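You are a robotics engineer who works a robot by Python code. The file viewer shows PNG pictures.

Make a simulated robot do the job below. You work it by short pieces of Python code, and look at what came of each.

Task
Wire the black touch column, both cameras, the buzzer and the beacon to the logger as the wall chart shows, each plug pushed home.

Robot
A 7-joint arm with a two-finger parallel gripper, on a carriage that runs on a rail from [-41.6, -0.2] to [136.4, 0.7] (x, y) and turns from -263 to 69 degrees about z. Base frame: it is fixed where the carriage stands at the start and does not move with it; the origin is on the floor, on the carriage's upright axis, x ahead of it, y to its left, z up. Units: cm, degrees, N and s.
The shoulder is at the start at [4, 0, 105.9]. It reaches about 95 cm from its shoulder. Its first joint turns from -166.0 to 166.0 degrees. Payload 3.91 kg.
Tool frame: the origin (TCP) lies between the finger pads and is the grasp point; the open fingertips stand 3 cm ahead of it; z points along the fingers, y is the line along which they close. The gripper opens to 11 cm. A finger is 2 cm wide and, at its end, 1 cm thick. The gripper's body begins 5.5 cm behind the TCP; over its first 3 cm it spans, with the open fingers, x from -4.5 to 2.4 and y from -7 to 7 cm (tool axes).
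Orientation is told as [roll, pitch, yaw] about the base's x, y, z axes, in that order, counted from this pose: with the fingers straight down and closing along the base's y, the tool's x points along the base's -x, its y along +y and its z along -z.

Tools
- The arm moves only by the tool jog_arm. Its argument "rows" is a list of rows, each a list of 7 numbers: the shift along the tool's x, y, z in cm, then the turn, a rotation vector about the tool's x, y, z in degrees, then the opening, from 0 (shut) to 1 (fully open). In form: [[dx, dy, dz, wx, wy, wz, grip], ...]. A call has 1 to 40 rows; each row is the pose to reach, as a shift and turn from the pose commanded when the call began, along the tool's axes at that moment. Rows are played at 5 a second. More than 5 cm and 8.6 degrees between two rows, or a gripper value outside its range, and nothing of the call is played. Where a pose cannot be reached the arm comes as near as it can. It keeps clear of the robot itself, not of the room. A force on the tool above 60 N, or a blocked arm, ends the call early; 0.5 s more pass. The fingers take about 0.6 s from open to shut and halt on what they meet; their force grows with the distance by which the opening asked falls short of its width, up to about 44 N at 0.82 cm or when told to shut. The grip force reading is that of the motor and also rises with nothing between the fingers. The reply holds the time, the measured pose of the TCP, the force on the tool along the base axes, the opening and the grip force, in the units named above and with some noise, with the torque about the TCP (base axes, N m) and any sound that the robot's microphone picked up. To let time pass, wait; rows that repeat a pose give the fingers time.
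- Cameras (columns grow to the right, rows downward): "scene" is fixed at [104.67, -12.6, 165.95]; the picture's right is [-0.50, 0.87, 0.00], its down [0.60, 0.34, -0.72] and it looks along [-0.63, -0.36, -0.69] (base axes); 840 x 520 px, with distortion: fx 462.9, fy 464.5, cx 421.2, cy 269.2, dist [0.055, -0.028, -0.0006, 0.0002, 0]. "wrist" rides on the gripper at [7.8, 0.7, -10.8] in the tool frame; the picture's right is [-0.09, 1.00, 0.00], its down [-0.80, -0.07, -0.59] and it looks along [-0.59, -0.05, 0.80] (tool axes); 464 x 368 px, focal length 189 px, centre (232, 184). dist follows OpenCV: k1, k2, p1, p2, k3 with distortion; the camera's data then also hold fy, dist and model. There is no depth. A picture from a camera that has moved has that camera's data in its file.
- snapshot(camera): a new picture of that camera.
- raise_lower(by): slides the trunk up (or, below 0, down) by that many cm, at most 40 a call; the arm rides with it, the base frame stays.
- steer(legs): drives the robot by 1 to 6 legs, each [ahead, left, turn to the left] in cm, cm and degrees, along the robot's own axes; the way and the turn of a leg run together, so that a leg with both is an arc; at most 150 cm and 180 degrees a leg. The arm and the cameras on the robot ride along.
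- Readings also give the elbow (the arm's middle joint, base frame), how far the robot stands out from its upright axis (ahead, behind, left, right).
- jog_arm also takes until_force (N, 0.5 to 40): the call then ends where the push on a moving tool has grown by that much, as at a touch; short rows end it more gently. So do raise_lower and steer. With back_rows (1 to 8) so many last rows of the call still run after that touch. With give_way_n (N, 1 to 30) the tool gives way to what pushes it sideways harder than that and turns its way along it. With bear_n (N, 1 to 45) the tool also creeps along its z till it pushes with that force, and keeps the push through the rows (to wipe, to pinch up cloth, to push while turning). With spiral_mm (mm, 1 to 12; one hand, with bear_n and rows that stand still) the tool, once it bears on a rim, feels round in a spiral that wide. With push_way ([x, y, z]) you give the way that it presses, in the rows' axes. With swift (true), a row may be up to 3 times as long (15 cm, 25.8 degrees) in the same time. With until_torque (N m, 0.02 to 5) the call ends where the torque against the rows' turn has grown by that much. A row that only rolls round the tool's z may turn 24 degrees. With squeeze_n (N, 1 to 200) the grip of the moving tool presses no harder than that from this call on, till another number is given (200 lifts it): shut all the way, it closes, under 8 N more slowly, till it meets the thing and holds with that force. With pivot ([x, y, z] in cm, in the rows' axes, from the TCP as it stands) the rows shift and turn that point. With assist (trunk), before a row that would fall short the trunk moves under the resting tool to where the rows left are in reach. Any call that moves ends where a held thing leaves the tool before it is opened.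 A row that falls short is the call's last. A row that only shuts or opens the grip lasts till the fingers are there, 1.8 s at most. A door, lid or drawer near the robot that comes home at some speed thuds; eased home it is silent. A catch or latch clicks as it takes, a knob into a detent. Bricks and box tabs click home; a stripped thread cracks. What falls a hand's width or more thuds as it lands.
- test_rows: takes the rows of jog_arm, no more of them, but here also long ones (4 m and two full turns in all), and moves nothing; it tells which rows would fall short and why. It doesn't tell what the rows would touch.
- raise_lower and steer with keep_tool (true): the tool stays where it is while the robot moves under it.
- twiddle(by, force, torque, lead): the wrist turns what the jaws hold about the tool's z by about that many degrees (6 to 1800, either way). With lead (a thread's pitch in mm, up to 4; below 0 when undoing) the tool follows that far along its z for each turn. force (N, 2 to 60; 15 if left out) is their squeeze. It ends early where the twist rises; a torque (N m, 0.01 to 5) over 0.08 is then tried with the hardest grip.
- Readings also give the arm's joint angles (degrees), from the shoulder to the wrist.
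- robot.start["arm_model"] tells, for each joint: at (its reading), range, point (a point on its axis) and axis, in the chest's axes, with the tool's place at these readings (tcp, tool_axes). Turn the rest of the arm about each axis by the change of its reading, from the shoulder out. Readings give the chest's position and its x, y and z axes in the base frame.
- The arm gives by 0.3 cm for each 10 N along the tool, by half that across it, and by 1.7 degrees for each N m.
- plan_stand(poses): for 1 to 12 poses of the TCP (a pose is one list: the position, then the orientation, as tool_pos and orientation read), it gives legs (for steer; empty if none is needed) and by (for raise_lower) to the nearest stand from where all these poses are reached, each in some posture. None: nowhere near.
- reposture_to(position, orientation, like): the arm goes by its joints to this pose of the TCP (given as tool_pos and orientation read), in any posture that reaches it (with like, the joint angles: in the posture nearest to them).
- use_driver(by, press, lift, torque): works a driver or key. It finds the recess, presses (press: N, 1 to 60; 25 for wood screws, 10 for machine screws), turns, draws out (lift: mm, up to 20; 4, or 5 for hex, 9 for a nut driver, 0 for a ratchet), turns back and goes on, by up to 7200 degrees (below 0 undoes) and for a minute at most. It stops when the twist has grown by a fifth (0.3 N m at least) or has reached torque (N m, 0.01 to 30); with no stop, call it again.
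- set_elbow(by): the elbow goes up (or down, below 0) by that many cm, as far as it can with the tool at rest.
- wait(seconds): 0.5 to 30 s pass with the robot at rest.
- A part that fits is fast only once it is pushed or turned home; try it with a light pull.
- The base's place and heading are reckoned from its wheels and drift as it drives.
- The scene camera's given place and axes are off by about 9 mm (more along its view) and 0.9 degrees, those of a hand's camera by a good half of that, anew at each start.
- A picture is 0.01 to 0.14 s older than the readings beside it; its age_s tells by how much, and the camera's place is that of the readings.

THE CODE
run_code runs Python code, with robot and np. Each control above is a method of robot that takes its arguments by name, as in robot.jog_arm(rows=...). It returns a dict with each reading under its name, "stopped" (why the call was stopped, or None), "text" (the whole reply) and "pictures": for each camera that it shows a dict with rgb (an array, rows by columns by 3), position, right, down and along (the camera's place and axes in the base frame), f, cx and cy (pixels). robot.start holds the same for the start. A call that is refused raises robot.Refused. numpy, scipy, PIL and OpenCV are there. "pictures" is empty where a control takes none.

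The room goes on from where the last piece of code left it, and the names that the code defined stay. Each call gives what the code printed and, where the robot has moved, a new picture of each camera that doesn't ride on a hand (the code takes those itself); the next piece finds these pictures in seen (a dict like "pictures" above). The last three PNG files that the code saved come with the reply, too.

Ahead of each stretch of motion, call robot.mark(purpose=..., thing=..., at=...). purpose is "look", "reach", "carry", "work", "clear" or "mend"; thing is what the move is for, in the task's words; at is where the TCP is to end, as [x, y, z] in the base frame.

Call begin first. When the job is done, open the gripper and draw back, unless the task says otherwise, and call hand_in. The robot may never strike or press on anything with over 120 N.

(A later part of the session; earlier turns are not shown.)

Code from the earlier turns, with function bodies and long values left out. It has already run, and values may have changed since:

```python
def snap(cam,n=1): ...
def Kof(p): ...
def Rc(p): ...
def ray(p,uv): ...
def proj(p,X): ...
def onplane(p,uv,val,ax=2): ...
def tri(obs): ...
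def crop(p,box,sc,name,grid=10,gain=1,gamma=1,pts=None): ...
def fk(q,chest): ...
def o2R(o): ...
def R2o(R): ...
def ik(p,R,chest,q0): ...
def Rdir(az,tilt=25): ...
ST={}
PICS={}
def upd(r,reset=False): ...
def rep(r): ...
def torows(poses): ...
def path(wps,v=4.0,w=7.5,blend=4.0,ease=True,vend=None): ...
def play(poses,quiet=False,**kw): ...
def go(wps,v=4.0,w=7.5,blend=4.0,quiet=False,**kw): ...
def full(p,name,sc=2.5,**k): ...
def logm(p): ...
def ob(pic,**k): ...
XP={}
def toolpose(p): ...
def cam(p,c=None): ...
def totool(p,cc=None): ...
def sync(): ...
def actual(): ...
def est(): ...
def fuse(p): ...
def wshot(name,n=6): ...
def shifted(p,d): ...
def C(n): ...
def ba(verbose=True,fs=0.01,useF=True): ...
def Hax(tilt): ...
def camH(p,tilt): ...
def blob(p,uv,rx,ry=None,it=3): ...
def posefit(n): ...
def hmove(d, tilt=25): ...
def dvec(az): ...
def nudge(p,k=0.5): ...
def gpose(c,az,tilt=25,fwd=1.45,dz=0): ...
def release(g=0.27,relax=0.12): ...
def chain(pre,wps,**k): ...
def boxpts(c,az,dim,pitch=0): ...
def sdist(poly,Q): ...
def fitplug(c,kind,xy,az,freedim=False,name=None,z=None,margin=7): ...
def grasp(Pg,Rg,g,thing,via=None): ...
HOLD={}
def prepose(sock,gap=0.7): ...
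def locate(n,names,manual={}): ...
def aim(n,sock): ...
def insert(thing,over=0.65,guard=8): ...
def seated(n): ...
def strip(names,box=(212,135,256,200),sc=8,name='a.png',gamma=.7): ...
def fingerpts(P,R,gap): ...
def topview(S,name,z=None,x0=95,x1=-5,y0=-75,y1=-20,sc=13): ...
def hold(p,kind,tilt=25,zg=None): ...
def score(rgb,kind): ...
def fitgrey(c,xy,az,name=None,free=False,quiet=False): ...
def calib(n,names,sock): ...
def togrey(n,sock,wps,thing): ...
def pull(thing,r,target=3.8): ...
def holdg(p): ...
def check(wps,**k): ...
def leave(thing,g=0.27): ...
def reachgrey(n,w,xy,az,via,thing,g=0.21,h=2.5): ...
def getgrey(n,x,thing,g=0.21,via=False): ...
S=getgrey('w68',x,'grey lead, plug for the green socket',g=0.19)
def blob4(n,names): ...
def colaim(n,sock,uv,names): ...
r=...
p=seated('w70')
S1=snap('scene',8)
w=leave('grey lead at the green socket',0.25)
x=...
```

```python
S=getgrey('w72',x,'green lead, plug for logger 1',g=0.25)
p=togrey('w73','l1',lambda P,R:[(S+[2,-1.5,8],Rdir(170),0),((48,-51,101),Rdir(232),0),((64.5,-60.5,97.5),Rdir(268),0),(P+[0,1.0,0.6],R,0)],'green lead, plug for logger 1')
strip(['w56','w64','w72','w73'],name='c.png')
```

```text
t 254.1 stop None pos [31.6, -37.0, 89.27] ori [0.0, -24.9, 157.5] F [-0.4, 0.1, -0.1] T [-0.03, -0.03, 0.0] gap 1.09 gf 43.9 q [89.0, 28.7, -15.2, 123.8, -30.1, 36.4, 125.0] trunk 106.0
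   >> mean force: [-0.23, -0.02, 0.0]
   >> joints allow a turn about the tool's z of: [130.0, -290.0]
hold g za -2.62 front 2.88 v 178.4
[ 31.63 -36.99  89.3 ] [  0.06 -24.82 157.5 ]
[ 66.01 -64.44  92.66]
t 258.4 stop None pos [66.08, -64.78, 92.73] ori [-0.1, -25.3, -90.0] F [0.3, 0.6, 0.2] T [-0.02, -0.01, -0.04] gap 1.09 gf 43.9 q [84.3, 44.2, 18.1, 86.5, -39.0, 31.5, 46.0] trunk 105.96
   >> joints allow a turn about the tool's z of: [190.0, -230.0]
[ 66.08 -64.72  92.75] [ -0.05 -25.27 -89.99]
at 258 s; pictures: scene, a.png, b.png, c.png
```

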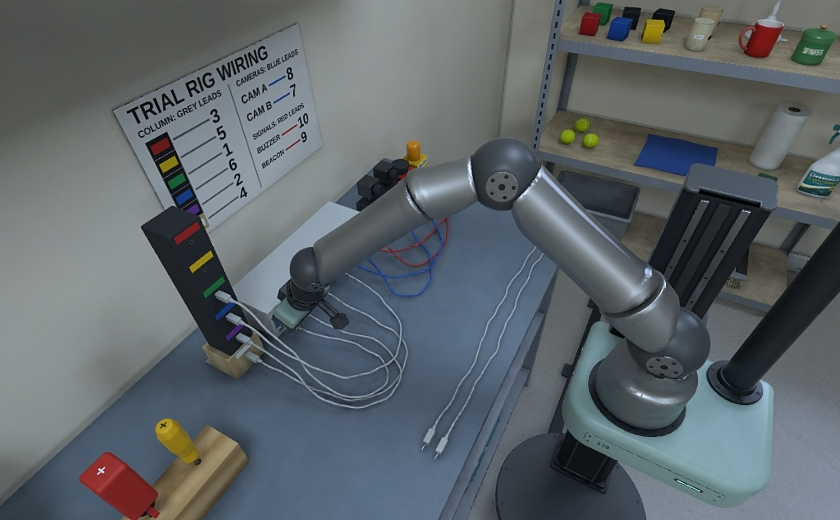

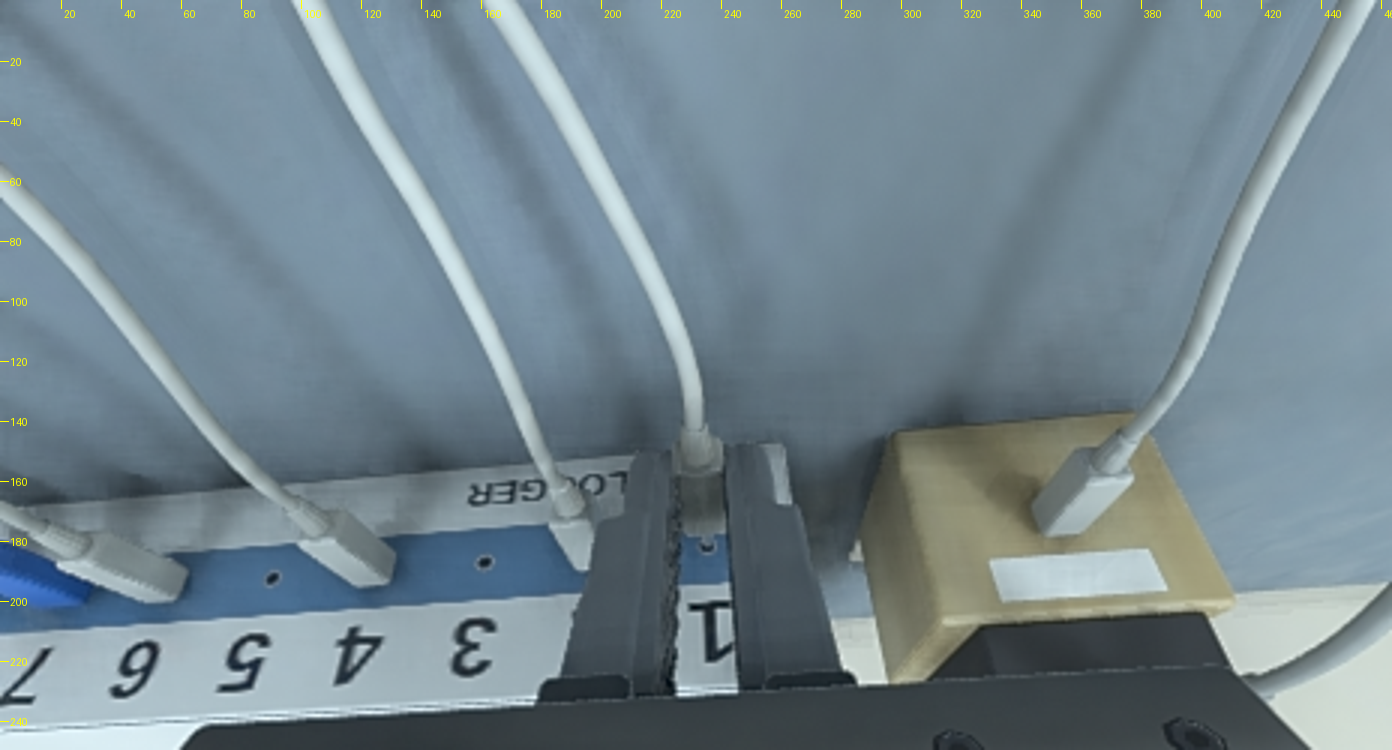

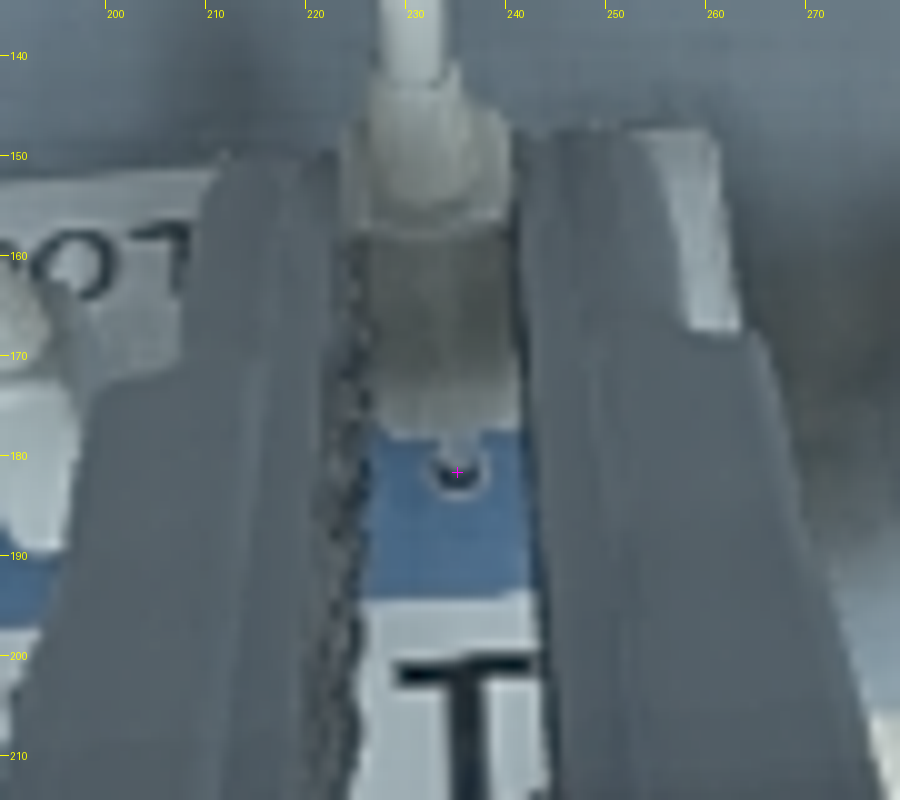

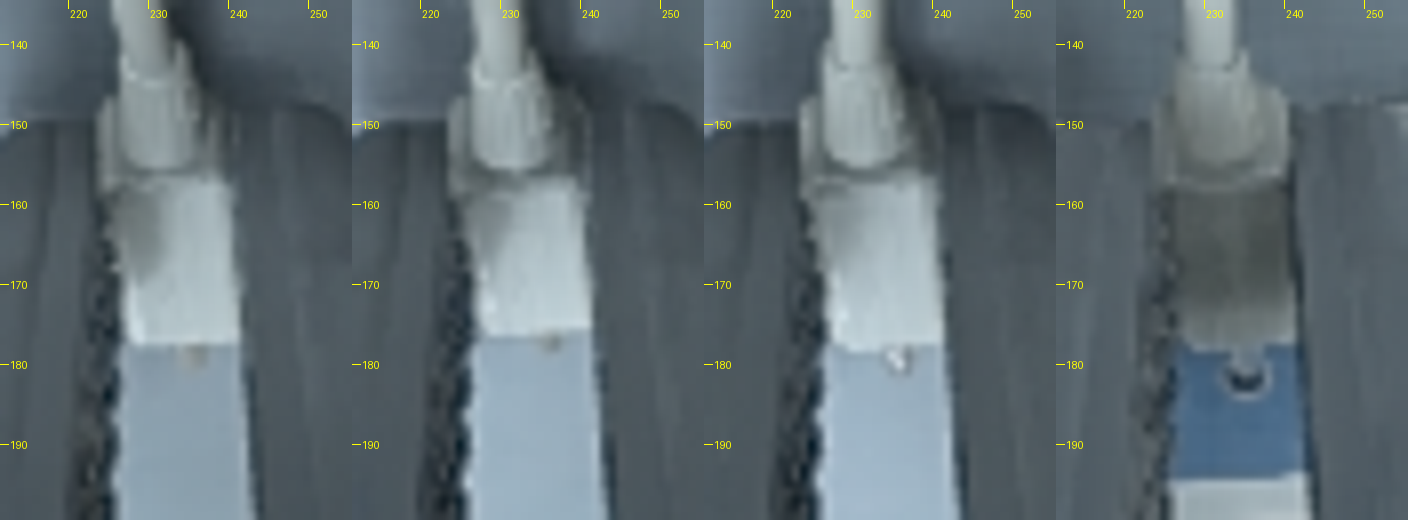

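```python
HOLD.update(za=-2.58,front=2.83,lat=0.01)
locate('w73',['l3','l5'],dict(l1=(235.2,181.5)));aim('w73','l1')
r=insert('green lead, plug into logger 1',guard=10)
if 'snap' in r['text']: r=pull('green lead at logger 1',r,3.2)
p=seated('w74');print(p['P']-PICS['w73']['P'])
calib('w74',['l3','l5'],'l1')
S1=snap('scene',8);topview(S1,'a.png')
```

```text
locate [-0.01  0.03  0.05 -0.    0.01 -0.01] {'l3': (array([161.2, 187. ]), array([-0.2,  0.1])), 'l5': (array([ 90.4, 192.3]), array([-0., -0.])), 'l1': (array([235.2, 181.5]), array([ 0.2, -0.1]))}
socket in plug axes [ 4.72 -0.07 -2.77] left -0.08 up -0.19 travel 1.89
t 262.8 stop None pos [65.89, -66.81, 92.61] ori [0.2, -24.1, -89.8] F [2.5, 13.6, 4.4] T [0.28, -0.11, 0.05] gap 1.09 gf 43.9 q [85.6, 47.5, 19.9, 80.5, -36.9, 34.9, 41.7] trunk 105.81
   >> joints allow a turn about the tool's z of: [190.0, -230.0]
   >> heard: snap
t 263.9 stop None pos [65.85, -66.63, 92.56] ori [0.3, -25.2, -89.8] F [3.3, -3.4, 1.9] T [-0.09, -0.11, 0.13] gap 1.09 gf 44.1 q [85.2, 46.8, 19.1, 81.9, -37.6, 33.1, 42.7] trunk 105.89
   >> mean force: [3.91, -2.51, 1.72]
   >> joints allow a turn about the tool's z of: [190.0, -230.0]
[-0.16 -1.84 -0.16]
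locate [ 0.02 -0.02  0.02 -0.    0.    0.  ] {'l3': (array([152. , 179.2]), array([0.1, 0.1])), 'l5': (array([ 73. , 185.4]), array([-0., -0.]))}
w74 l1 socket in plug axes when seated [ 2.83  0.03 -2.57]
at 264 s; pictures: scene, b.png, a.png
```

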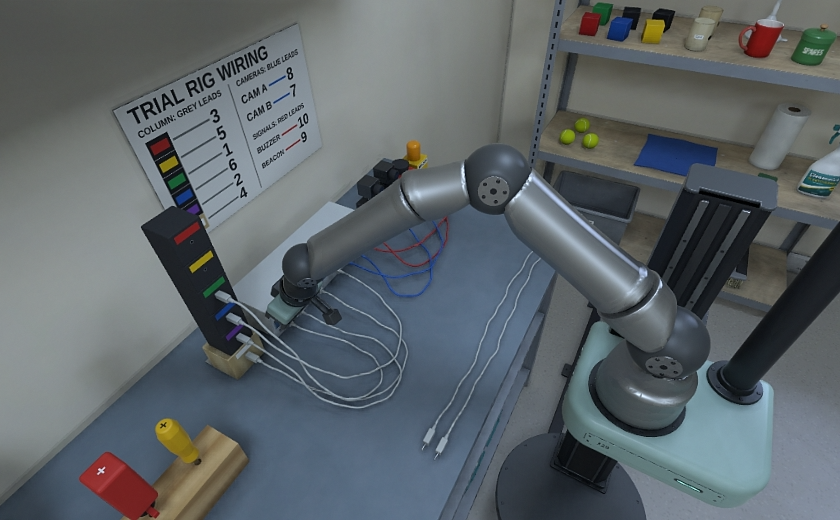

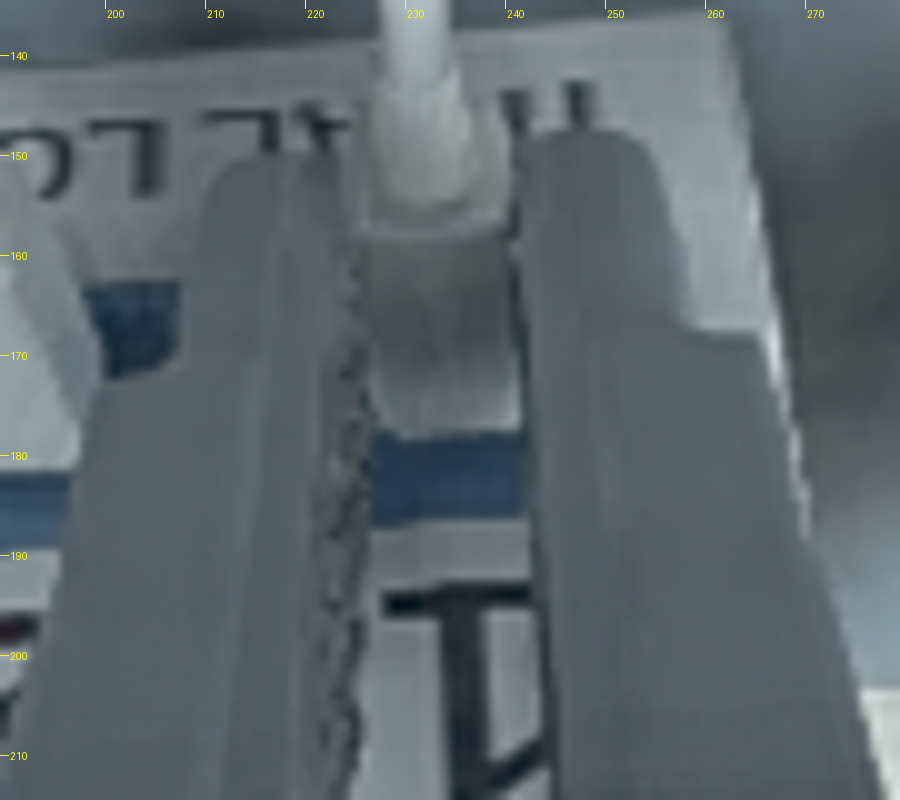

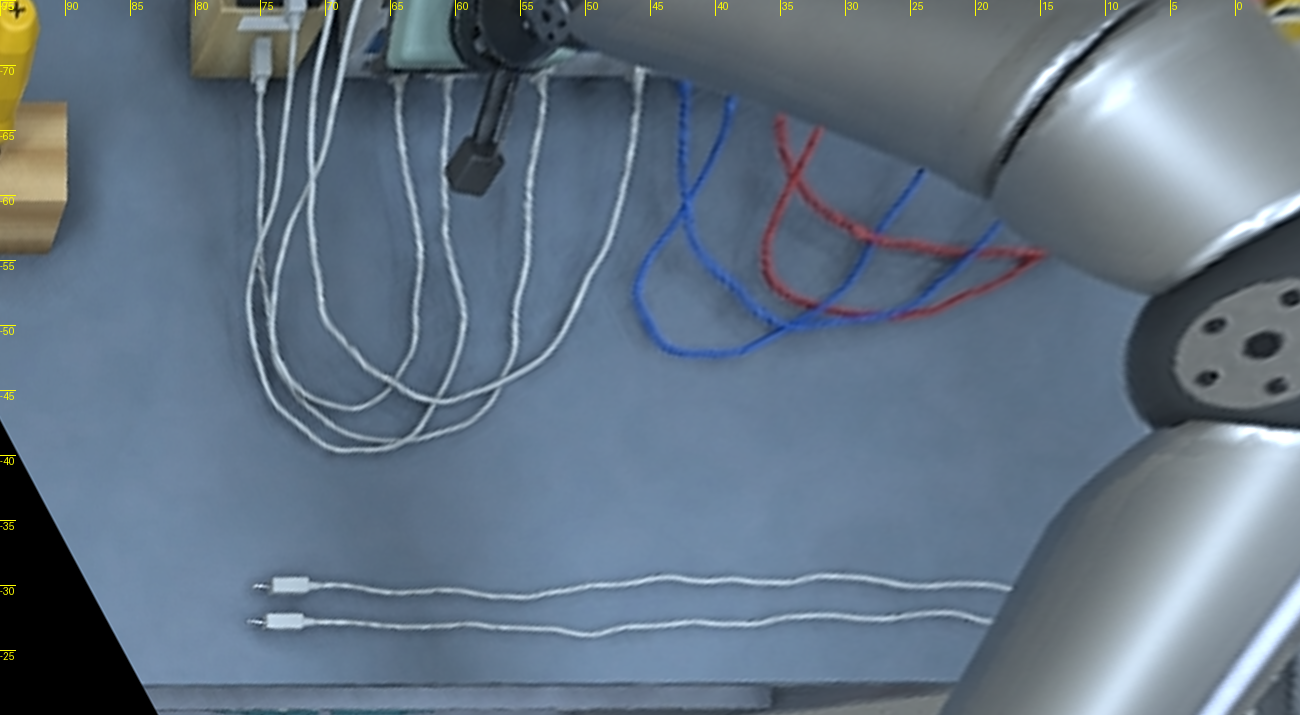

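```python
w=leave('green lead at logger 1',0.2)
Pg,Rg=gpose((72.8,-29.9),361,dz=0.05)
t=check([(w[0]+[0,1.5,1.5],w[1],w[2]),((64,-46,99),Rdir(305),.18),((68.5,-33,96.5),Rdir(350),.18),(Pg+[0,0,2.5],Rg,.18),(Pg,Rg,.18)],blend=5)
x=reachgrey('w75',(w[0]+[0,1.5,1.5],w[1],w[2]),(72.8,-29.9),361,[((64,-46,99),Rdir(305)),((68.5,-33,96.5),Rdir(350))],'grey lead, plug for the yellow socket',g=0.175)
```

```text
17 every row is in reach
17 every row is in reach
t 268.5 stop None pos [70.93, -30.05, 91.69] ori [0.1, -25.0, 1.1] F [-0.1, -0.1, 0.1] T [-0.03, -0.03, 0.0] gap 2.06 gf 0.2 q [124.1, 36.2, 68.1, 138.0, -35.8, 18.4, -32.1] trunk 105.94
   >> joints allow a turn about the tool's z of: [290.0, -170.0]
cmd offset [-0.16 -0.08 -0.18] [0.08 0.02 0.03]
grey fit [ 72.82 -29.83 360.58] rms 0.162
at 268 s; pictures: scene, a.png, b.png
```

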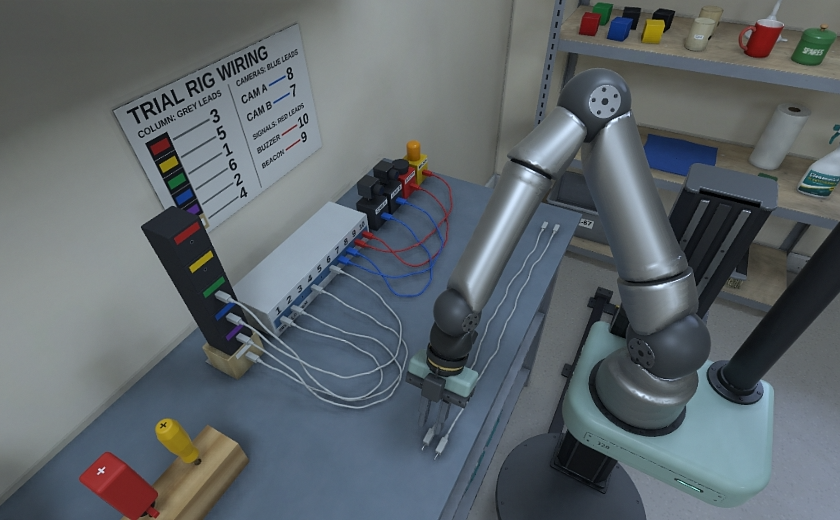

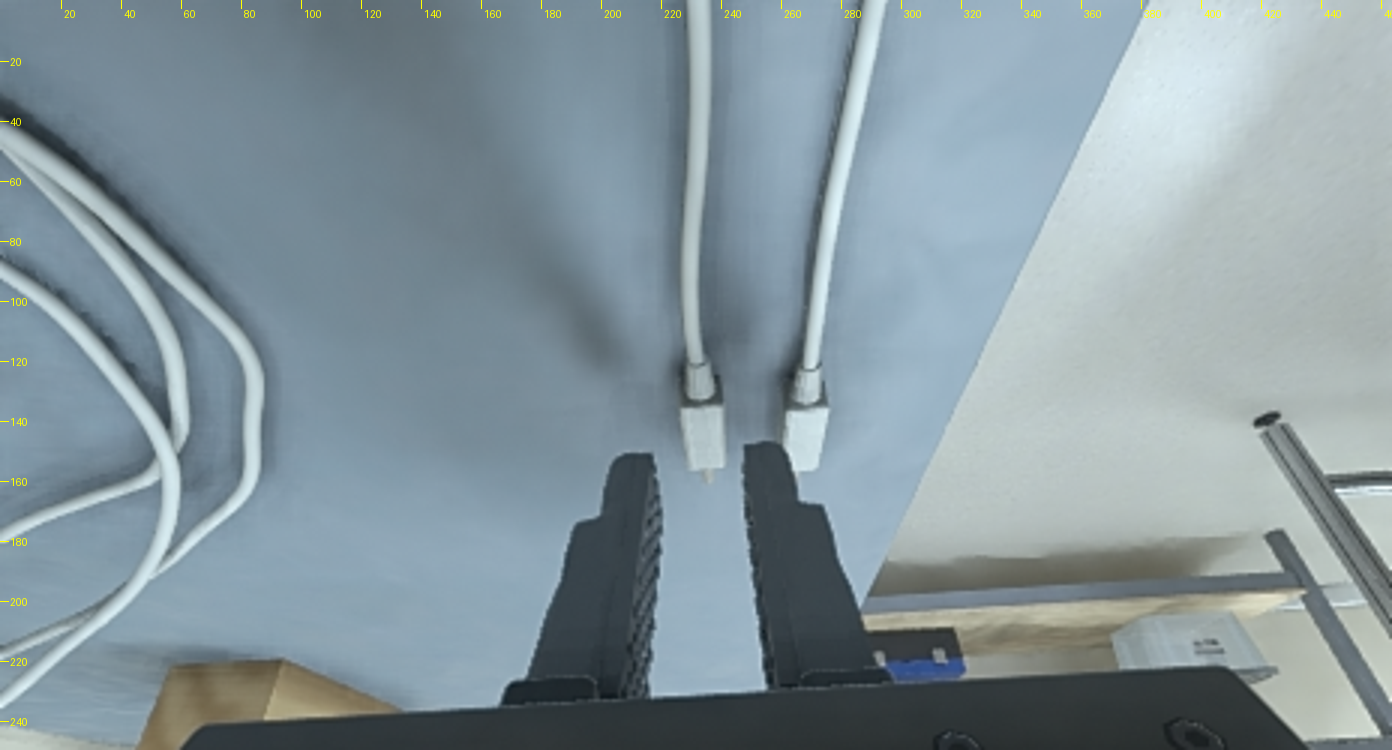

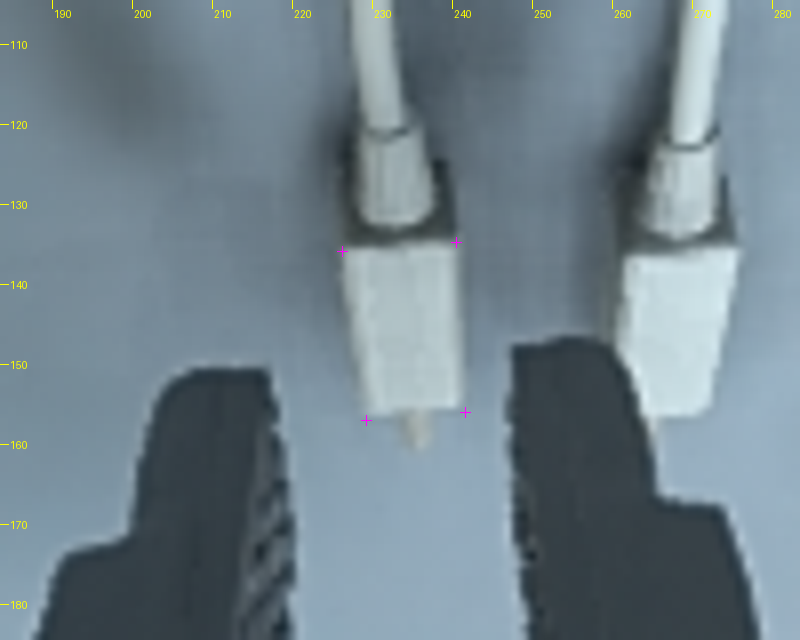

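```python
x[0]-=0.12;x[1]-=0.12
S=getgrey('w76',x,'grey lead, plug for the yellow socket',g=0.175)
XP['cy']=XP['cg']+[0,0,6]
wf=lambda P,R:[(S+[1,-4,16],Rdir(350),0),((76,-58,P[2]+.5),Rdir(275),0)]
P,R=prepose('cy');t=check(wf(P,R)+[(P,R,0),(P+[0,-3,0],R,0)],blend=4)
assert 'every row is in reach' in t['text']
p=togrey('w77','cy',wf,'grey lead, plug for the yellow socket')
strip(['w52','w68','w76','w77'],name='c.png')
```

```text
t 270.6 stop None pos [71.25, -30.21, 89.59] ori [-0.1, -25.2, 0.5] F [-0.2, -0.6, 0.9] T [0.05, -0.03, -0.02] gap 1.09 gf 44.0 q [118.0, 36.6, 61.0, 138.1, -38.0, 13.9, -30.1] trunk 105.94
   >> mean force: [0.23, -0.3, 0.44]
   >> joints allow a turn about the tool's z of: [300.0, -170.0]
hold g za -2.75 front 2.52 v 174.7
[ 71.28 -30.21  89.57] [  0.   -25.15   0.39]
20 every row is in reach
[ 76.27 -64.81 116.73]
t 275.0 stop None pos [76.22, -64.84, 116.7] ori [-0.1, -24.9, -89.8] F [-1.0, -0.2, -0.8] T [-0.05, -0.01, -0.01] gap 1.09 gf 44.1 q [80.6, 42.9, 37.5, 53.2, -40.3, 70.9, 40.6] trunk 105.92
   >> joints allow a turn about the tool's z of: [140.0, -220.0]
[ 76.28 -64.98 116.77] [  0.01 -24.88 -89.83]
at 275 s; pictures: scene, a.png, b.png, c.png
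```

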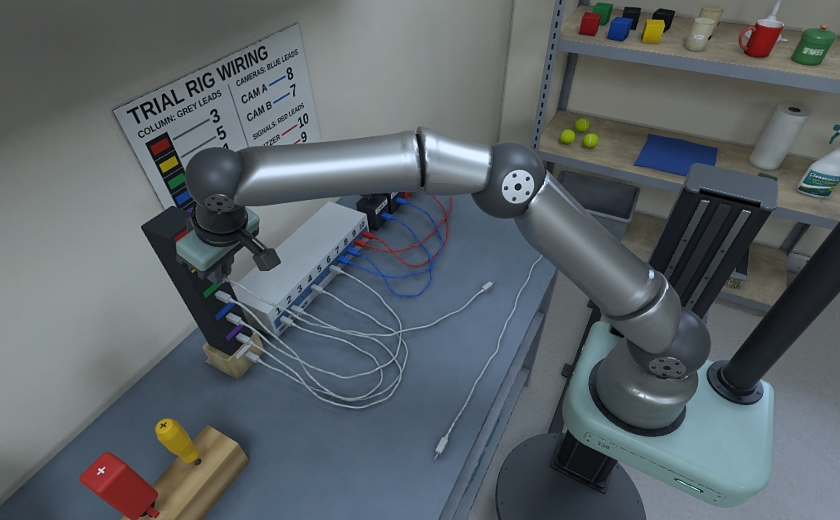

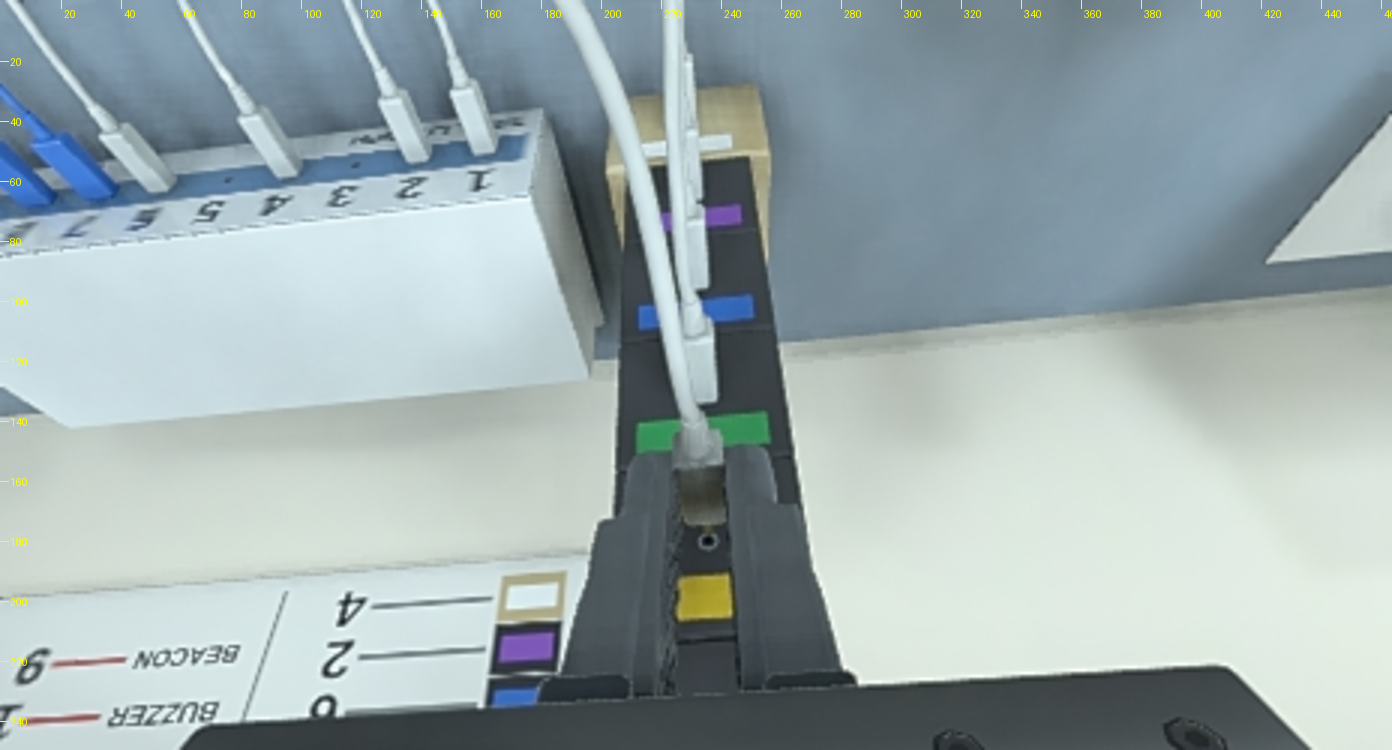

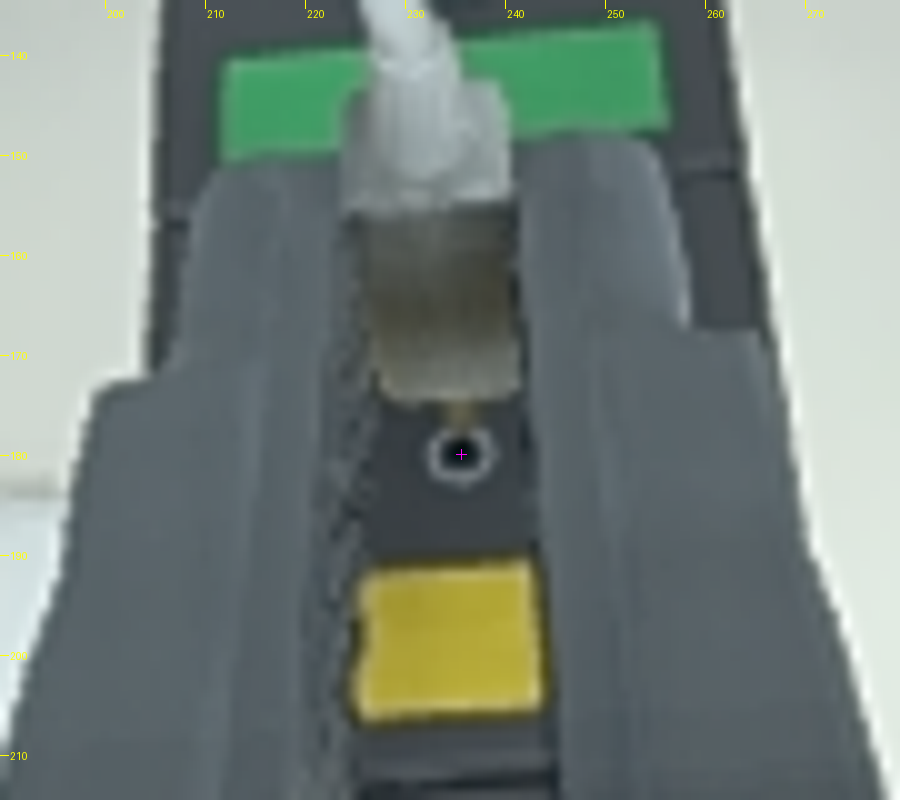

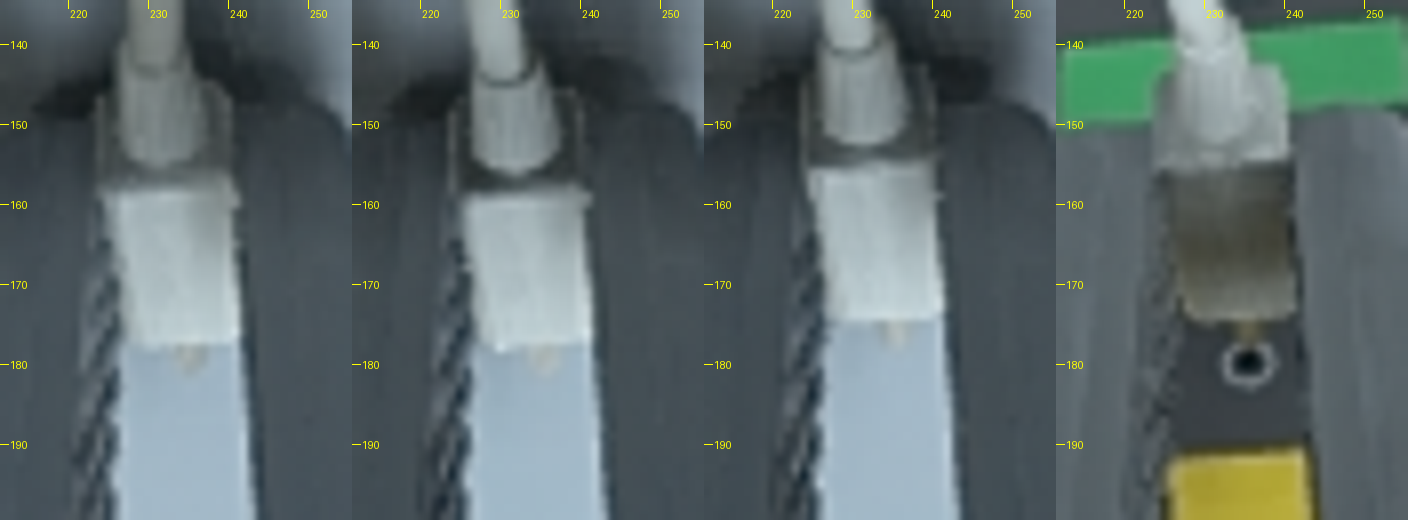

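```python
HOLD.update(za=-2.87,front=2.76,lat=0.01)
colaim('w77','cy',(235.7,179.9),['l3','l5'])
r=insert('grey lead, plug into the yellow socket',guard=10,over=0.6)
if 'snap' in r['text']: r=pull('grey lead at the yellow socket',r,2.5)
p=seated('w78');print(p['P']-PICS['w77']['P'])
S1=snap('scene',8);topview(S1,'a.png')
```

```text
locate [-0.   -0.02  0.01 -0.01  0.    0.01] {'l3': (array([118.1,  54.6]), array([-0.,  0.])), 'l5': (array([75.7, 59.5]), array([0., 0.]))}
cy seen [ 76.28 -69.43 113.99] expected [ 76.27 -69.43 113.98]
socket in plug axes [ 4.44 -0.01 -2.78] left -0.02 up 0.09 travel 1.68
t 279.0 stop None pos [76.27, -66.63, 117.06] ori [-0.3, -24.3, -90.1] F [-4.6, 17.8, -1.4] T [0.4, 0.09, -0.11] gap 1.09 gf 44.1 q [78.2, 46.9, 36.5, 44.7, -40.5, 74.8, 37.8] trunk 105.94
   >> joints allow a turn about the tool's z of: [140.0, -210.0]
   >> heard: snap
t 280.1 stop None pos [76.28, -66.43, 116.78] ori [0.1, -25.5, -90.2] F [0.7, -3.1, 1.4] T [-0.17, -0.02, -0.01] gap 1.09 gf 44.2 q [79.2, 45.1, 36.4, 48.6, -40.6, 71.8, 39.2] trunk 105.95
   >> mean force: [0.51, -2.33, 1.64]
   >> joints allow a turn about the tool's z of: [140.0, -220.0]
[-0.06 -1.51  0.17]
at 280 s; pictures: scene, b.png, a.png
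```

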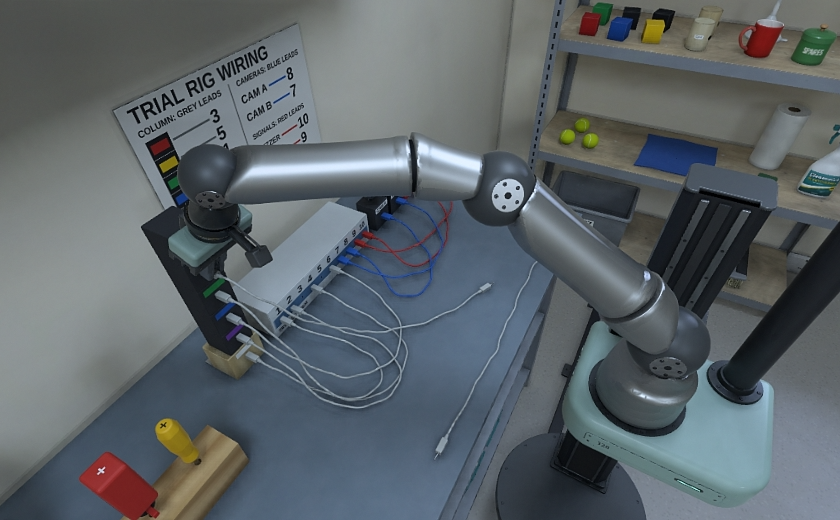

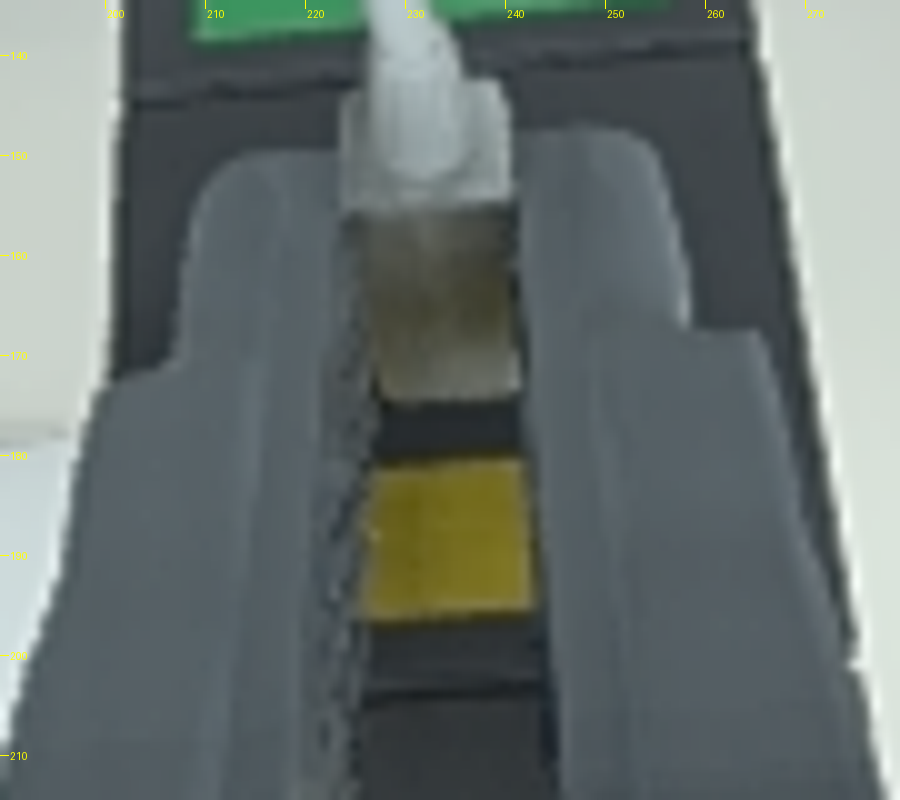

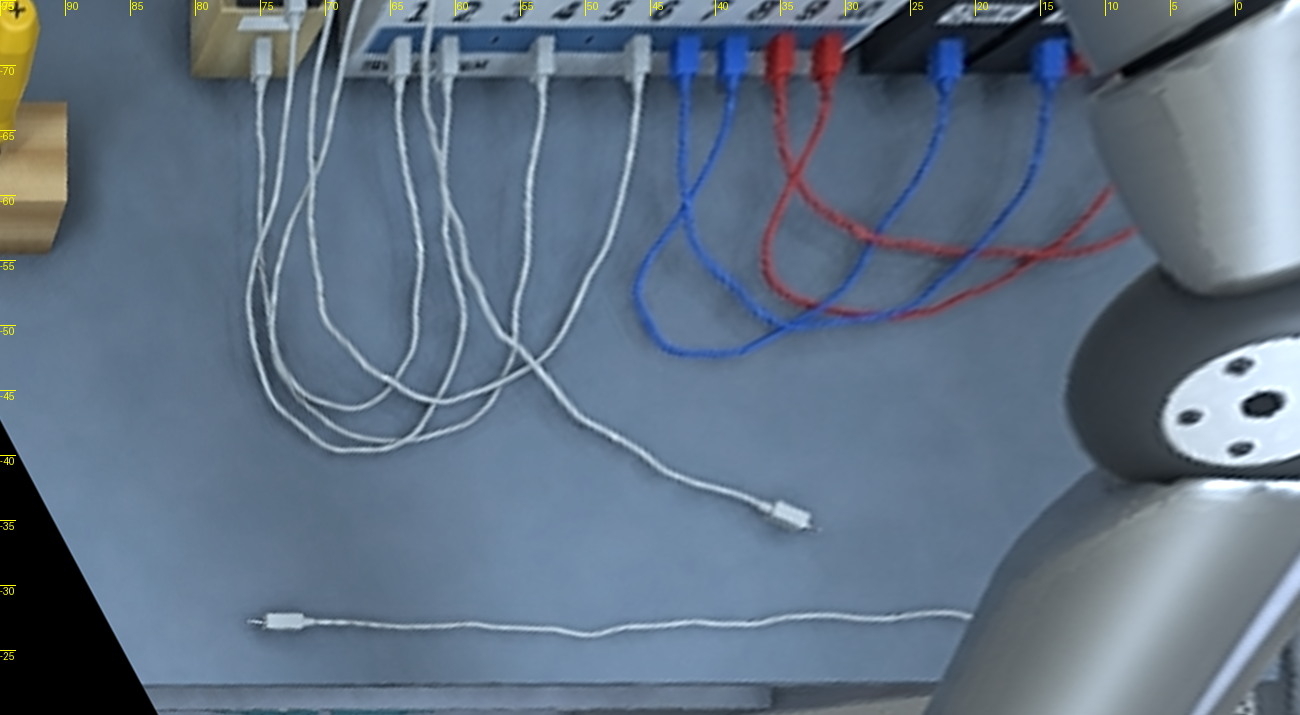

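```python
S8=snap('scene',8);topview(S8,'a.png');full(S8,'b.png',2)
```

```text
at 280 s; pictures: a.png, b.png
```

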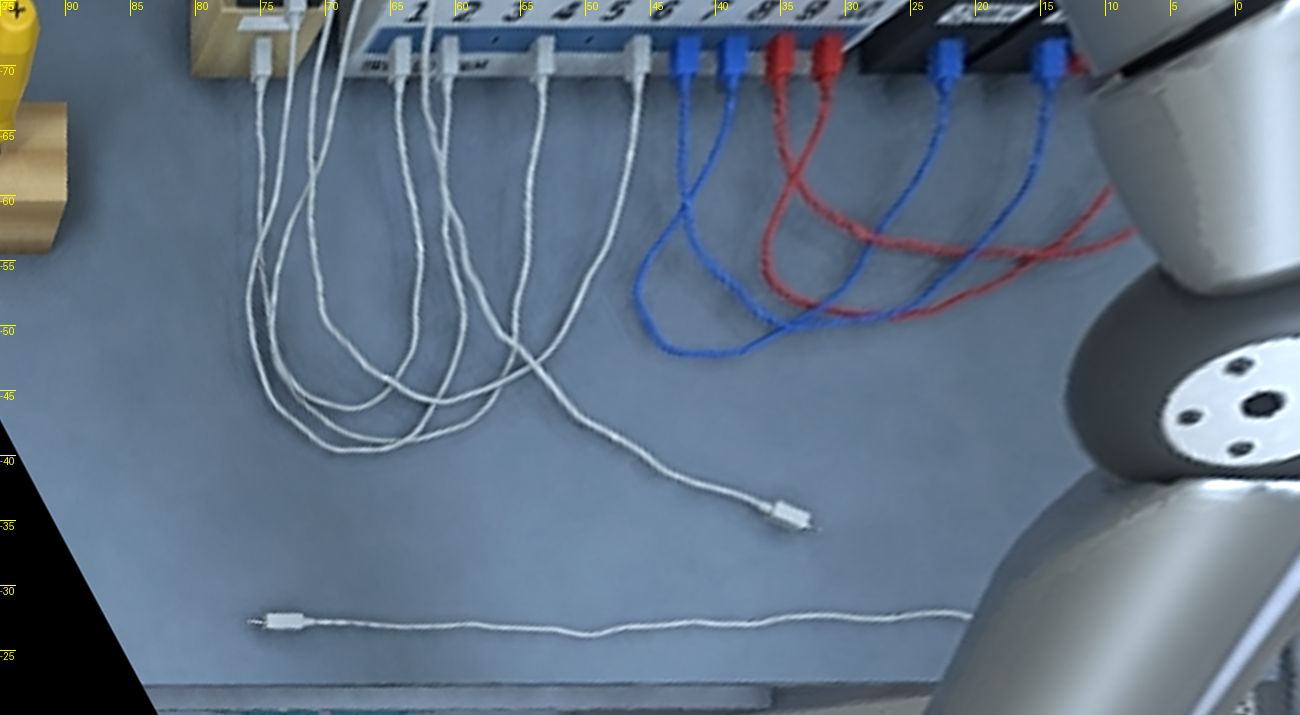

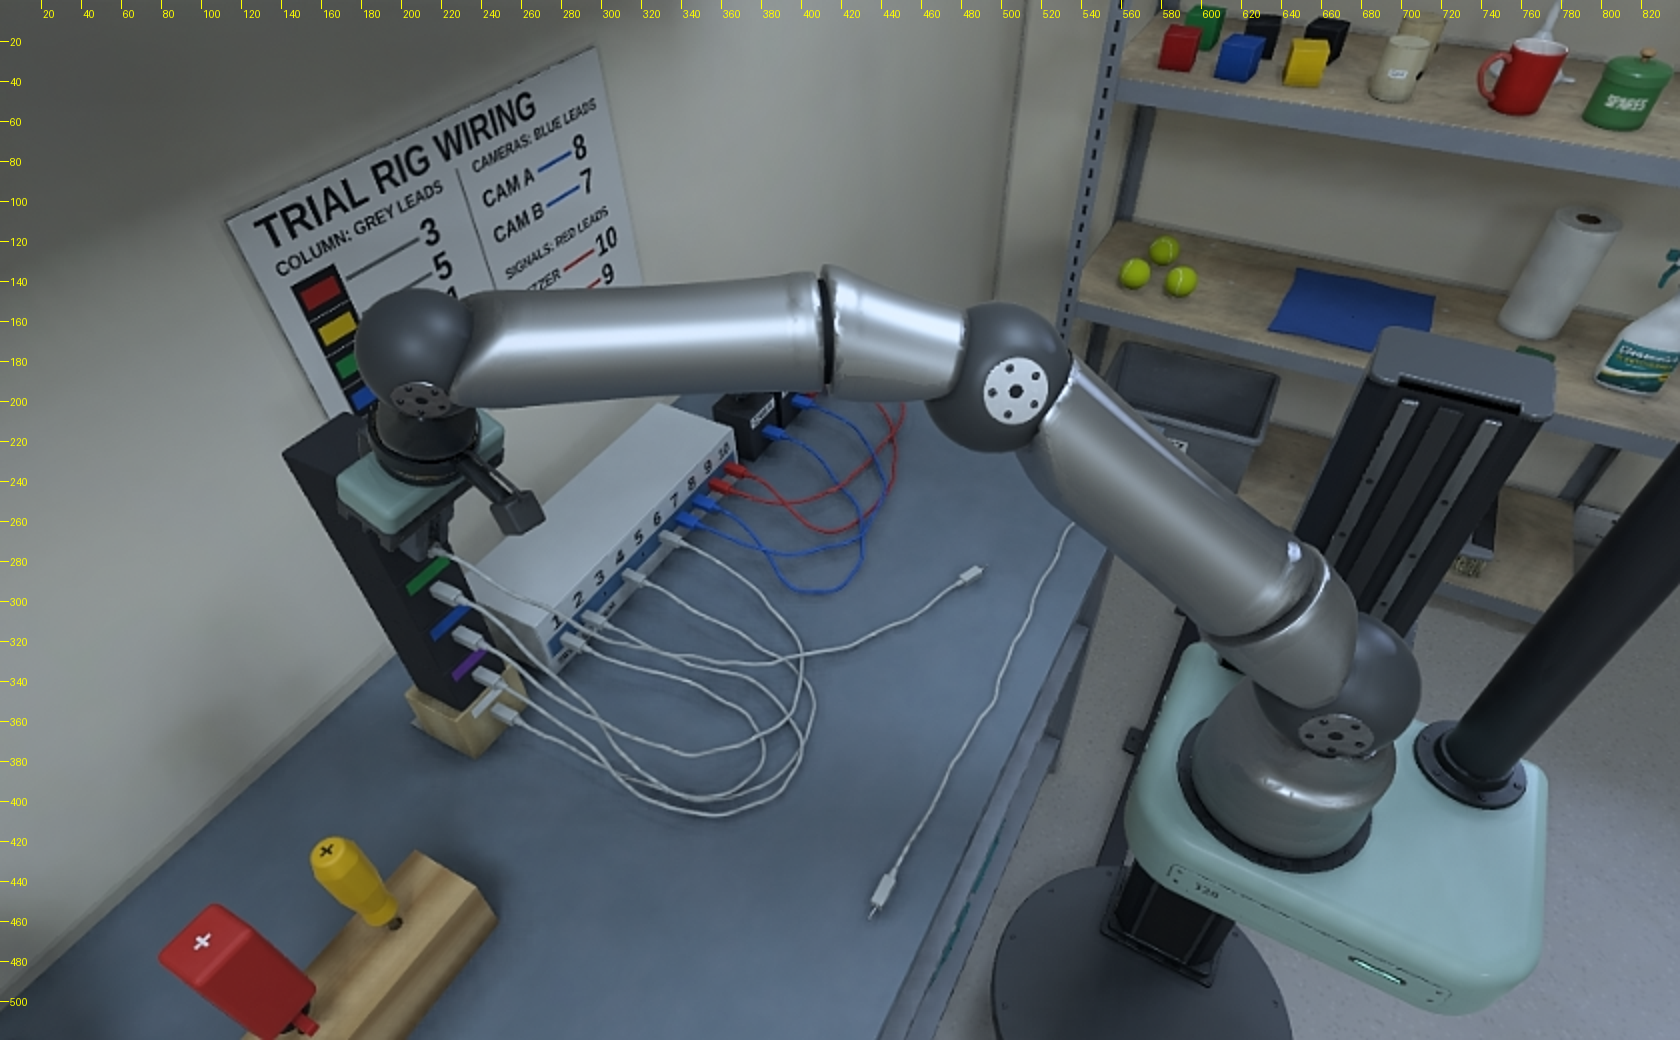

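```python
Pg,Rg=gpose((34.2,-35.3),155);end=Pg-0.3*dvec(155)+[0,0,3]
w0=(ST['p']+[0,4.0,4.0],ST['R'],.25)
t=check([w0,((44,-41,105),Rdir(190),.25),(end,Rg,.25)],blend=5)
if 'every row is in reach' in t['text']:
    w=leave('grey lead at the yellow socket',0.25)
    thing='grey lead from yellow, for logger 5'
    x=reachgrey('w79',(w[0]+[0,2,0.5],w[1],w[2]),(34.2,-35.3),155,[((44,-41,105),Rdir(190))],thing,g=0.25,h=3)
```

```text
20 every row is in reach
20 every row is in reach
t 285.0 stop None pos [35.74, -36.02, 92.53] ori [0.0, -25.0, 155.0] F [-0.2, -0.4, -0.2] T [-0.04, -0.02, 0.0] gap 2.78 gf 0.1 q [103.5, 22.4, 7.7, 125.6, -37.6, 47.2, 138.1] trunk 105.98
   >> joints allow a turn about the tool's z of: [130.0, -230.0]
cmd offset [-0.09 -0.04  0.24] [-0.06  0.01 -0.  ]
grey fit [ 34.49 -35.35 156.38] rms 0.143
at 285 s; pictures: scene, a.png, b.png
```

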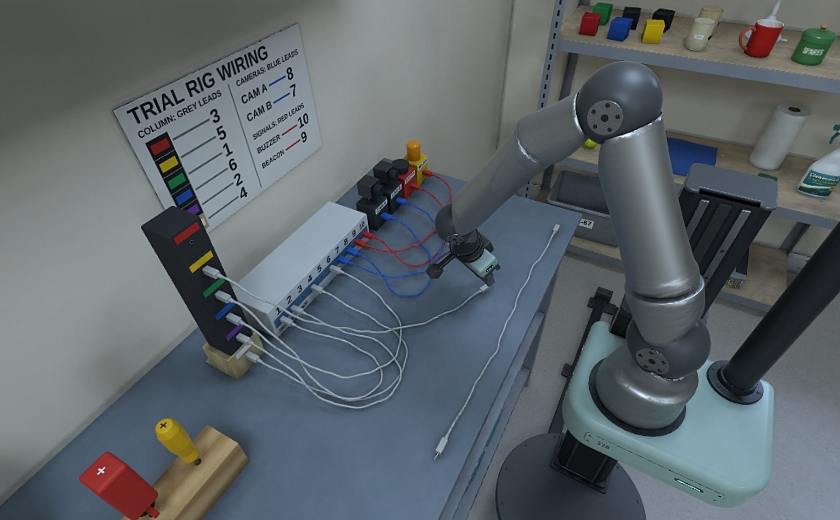

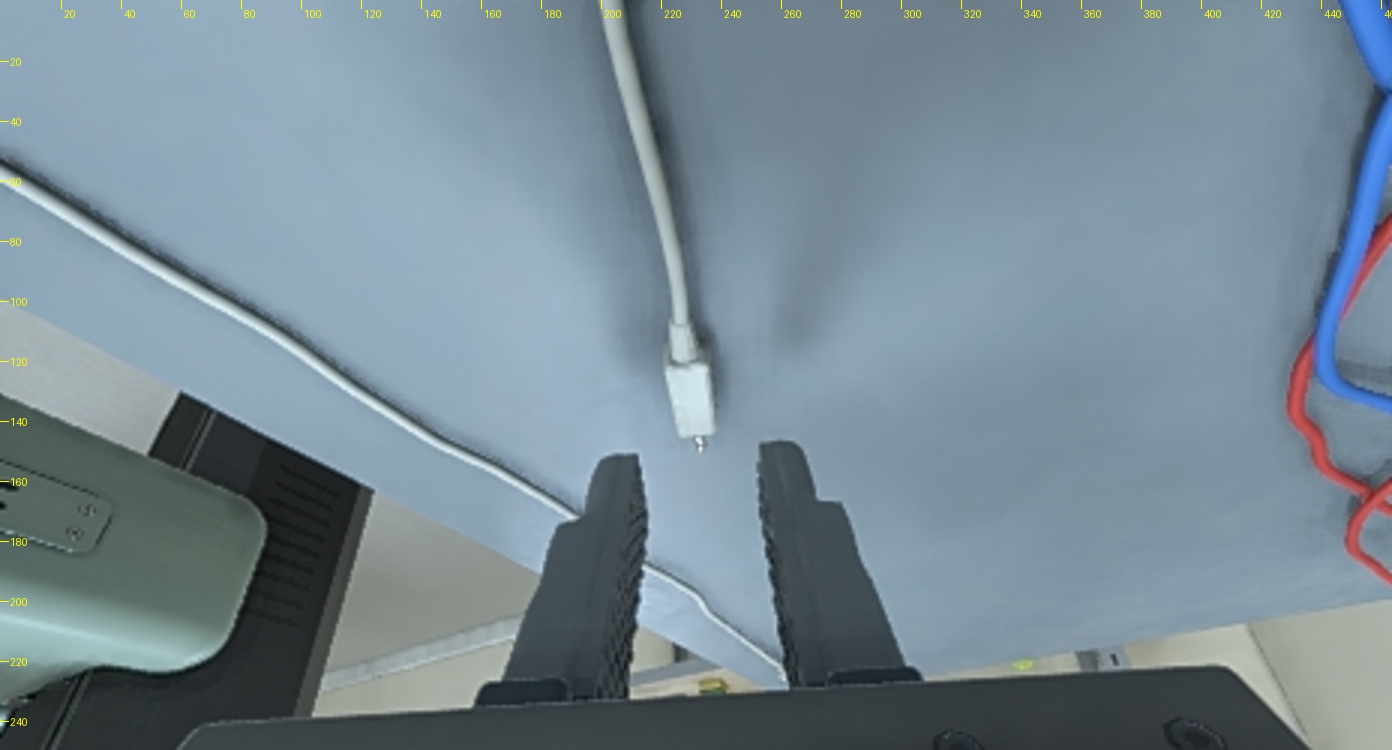

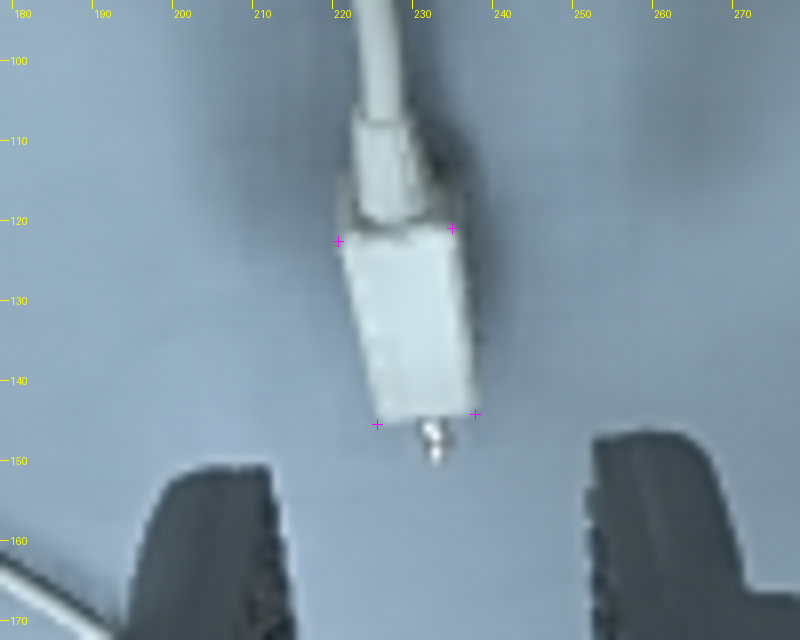

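```python
S=getgrey('w80',x,thing,g=0.25)
p=togrey('w81','l5',lambda P,R:[(S+[2,-1.5,8],Rdir(170),0),((43,-50,101),Rdir(230),0),((P[0],-60,97),Rdir(268),0),(P+[0,1.0,0.6],R,0)],thing)
strip(['w52','w56','w80','w81'],name='c.png')
```

```text
t 287.4 stop None pos [35.61, -35.96, 89.42] ori [0.1, -25.1, 156.5] F [0.0, -1.1, -0.2] T [0.01, 0.0, -0.02] gap 1.06 gf 43.9 q [103.1, 26.5, 7.5, 126.7, -42.1, 43.1, 142.3] trunk 105.93
   >> mean force: [-0.03, -0.36, 0.13]
   >> joints allow a turn about the tool's z of: [130.0, -230.0]
hold g za -2.67 front 2.8 v 177.3
[ 35.76 -35.96  89.4 ] [  0.09 -25.02 156.43]
[ 52.01 -64.58  92.71]
t 292.4 stop None pos [52.12, -64.64, 92.72] ori [0.0, -25.0, -90.1] F [-0.4, -0.1, 1.2] T [-0.03, 0.0, 0.01] gap 1.06 gf 43.5 q [109.4, 44.5, 33.8, 92.7, -50.3, 30.7, 41.0] trunk 105.93
   >> joints allow a turn about the tool's z of: [210.0, -220.0]
[ 52.06 -64.61  92.75] [  0.05 -24.97 -90.12]
at 292 s; pictures: scene, a.png, b.png, c.png
```

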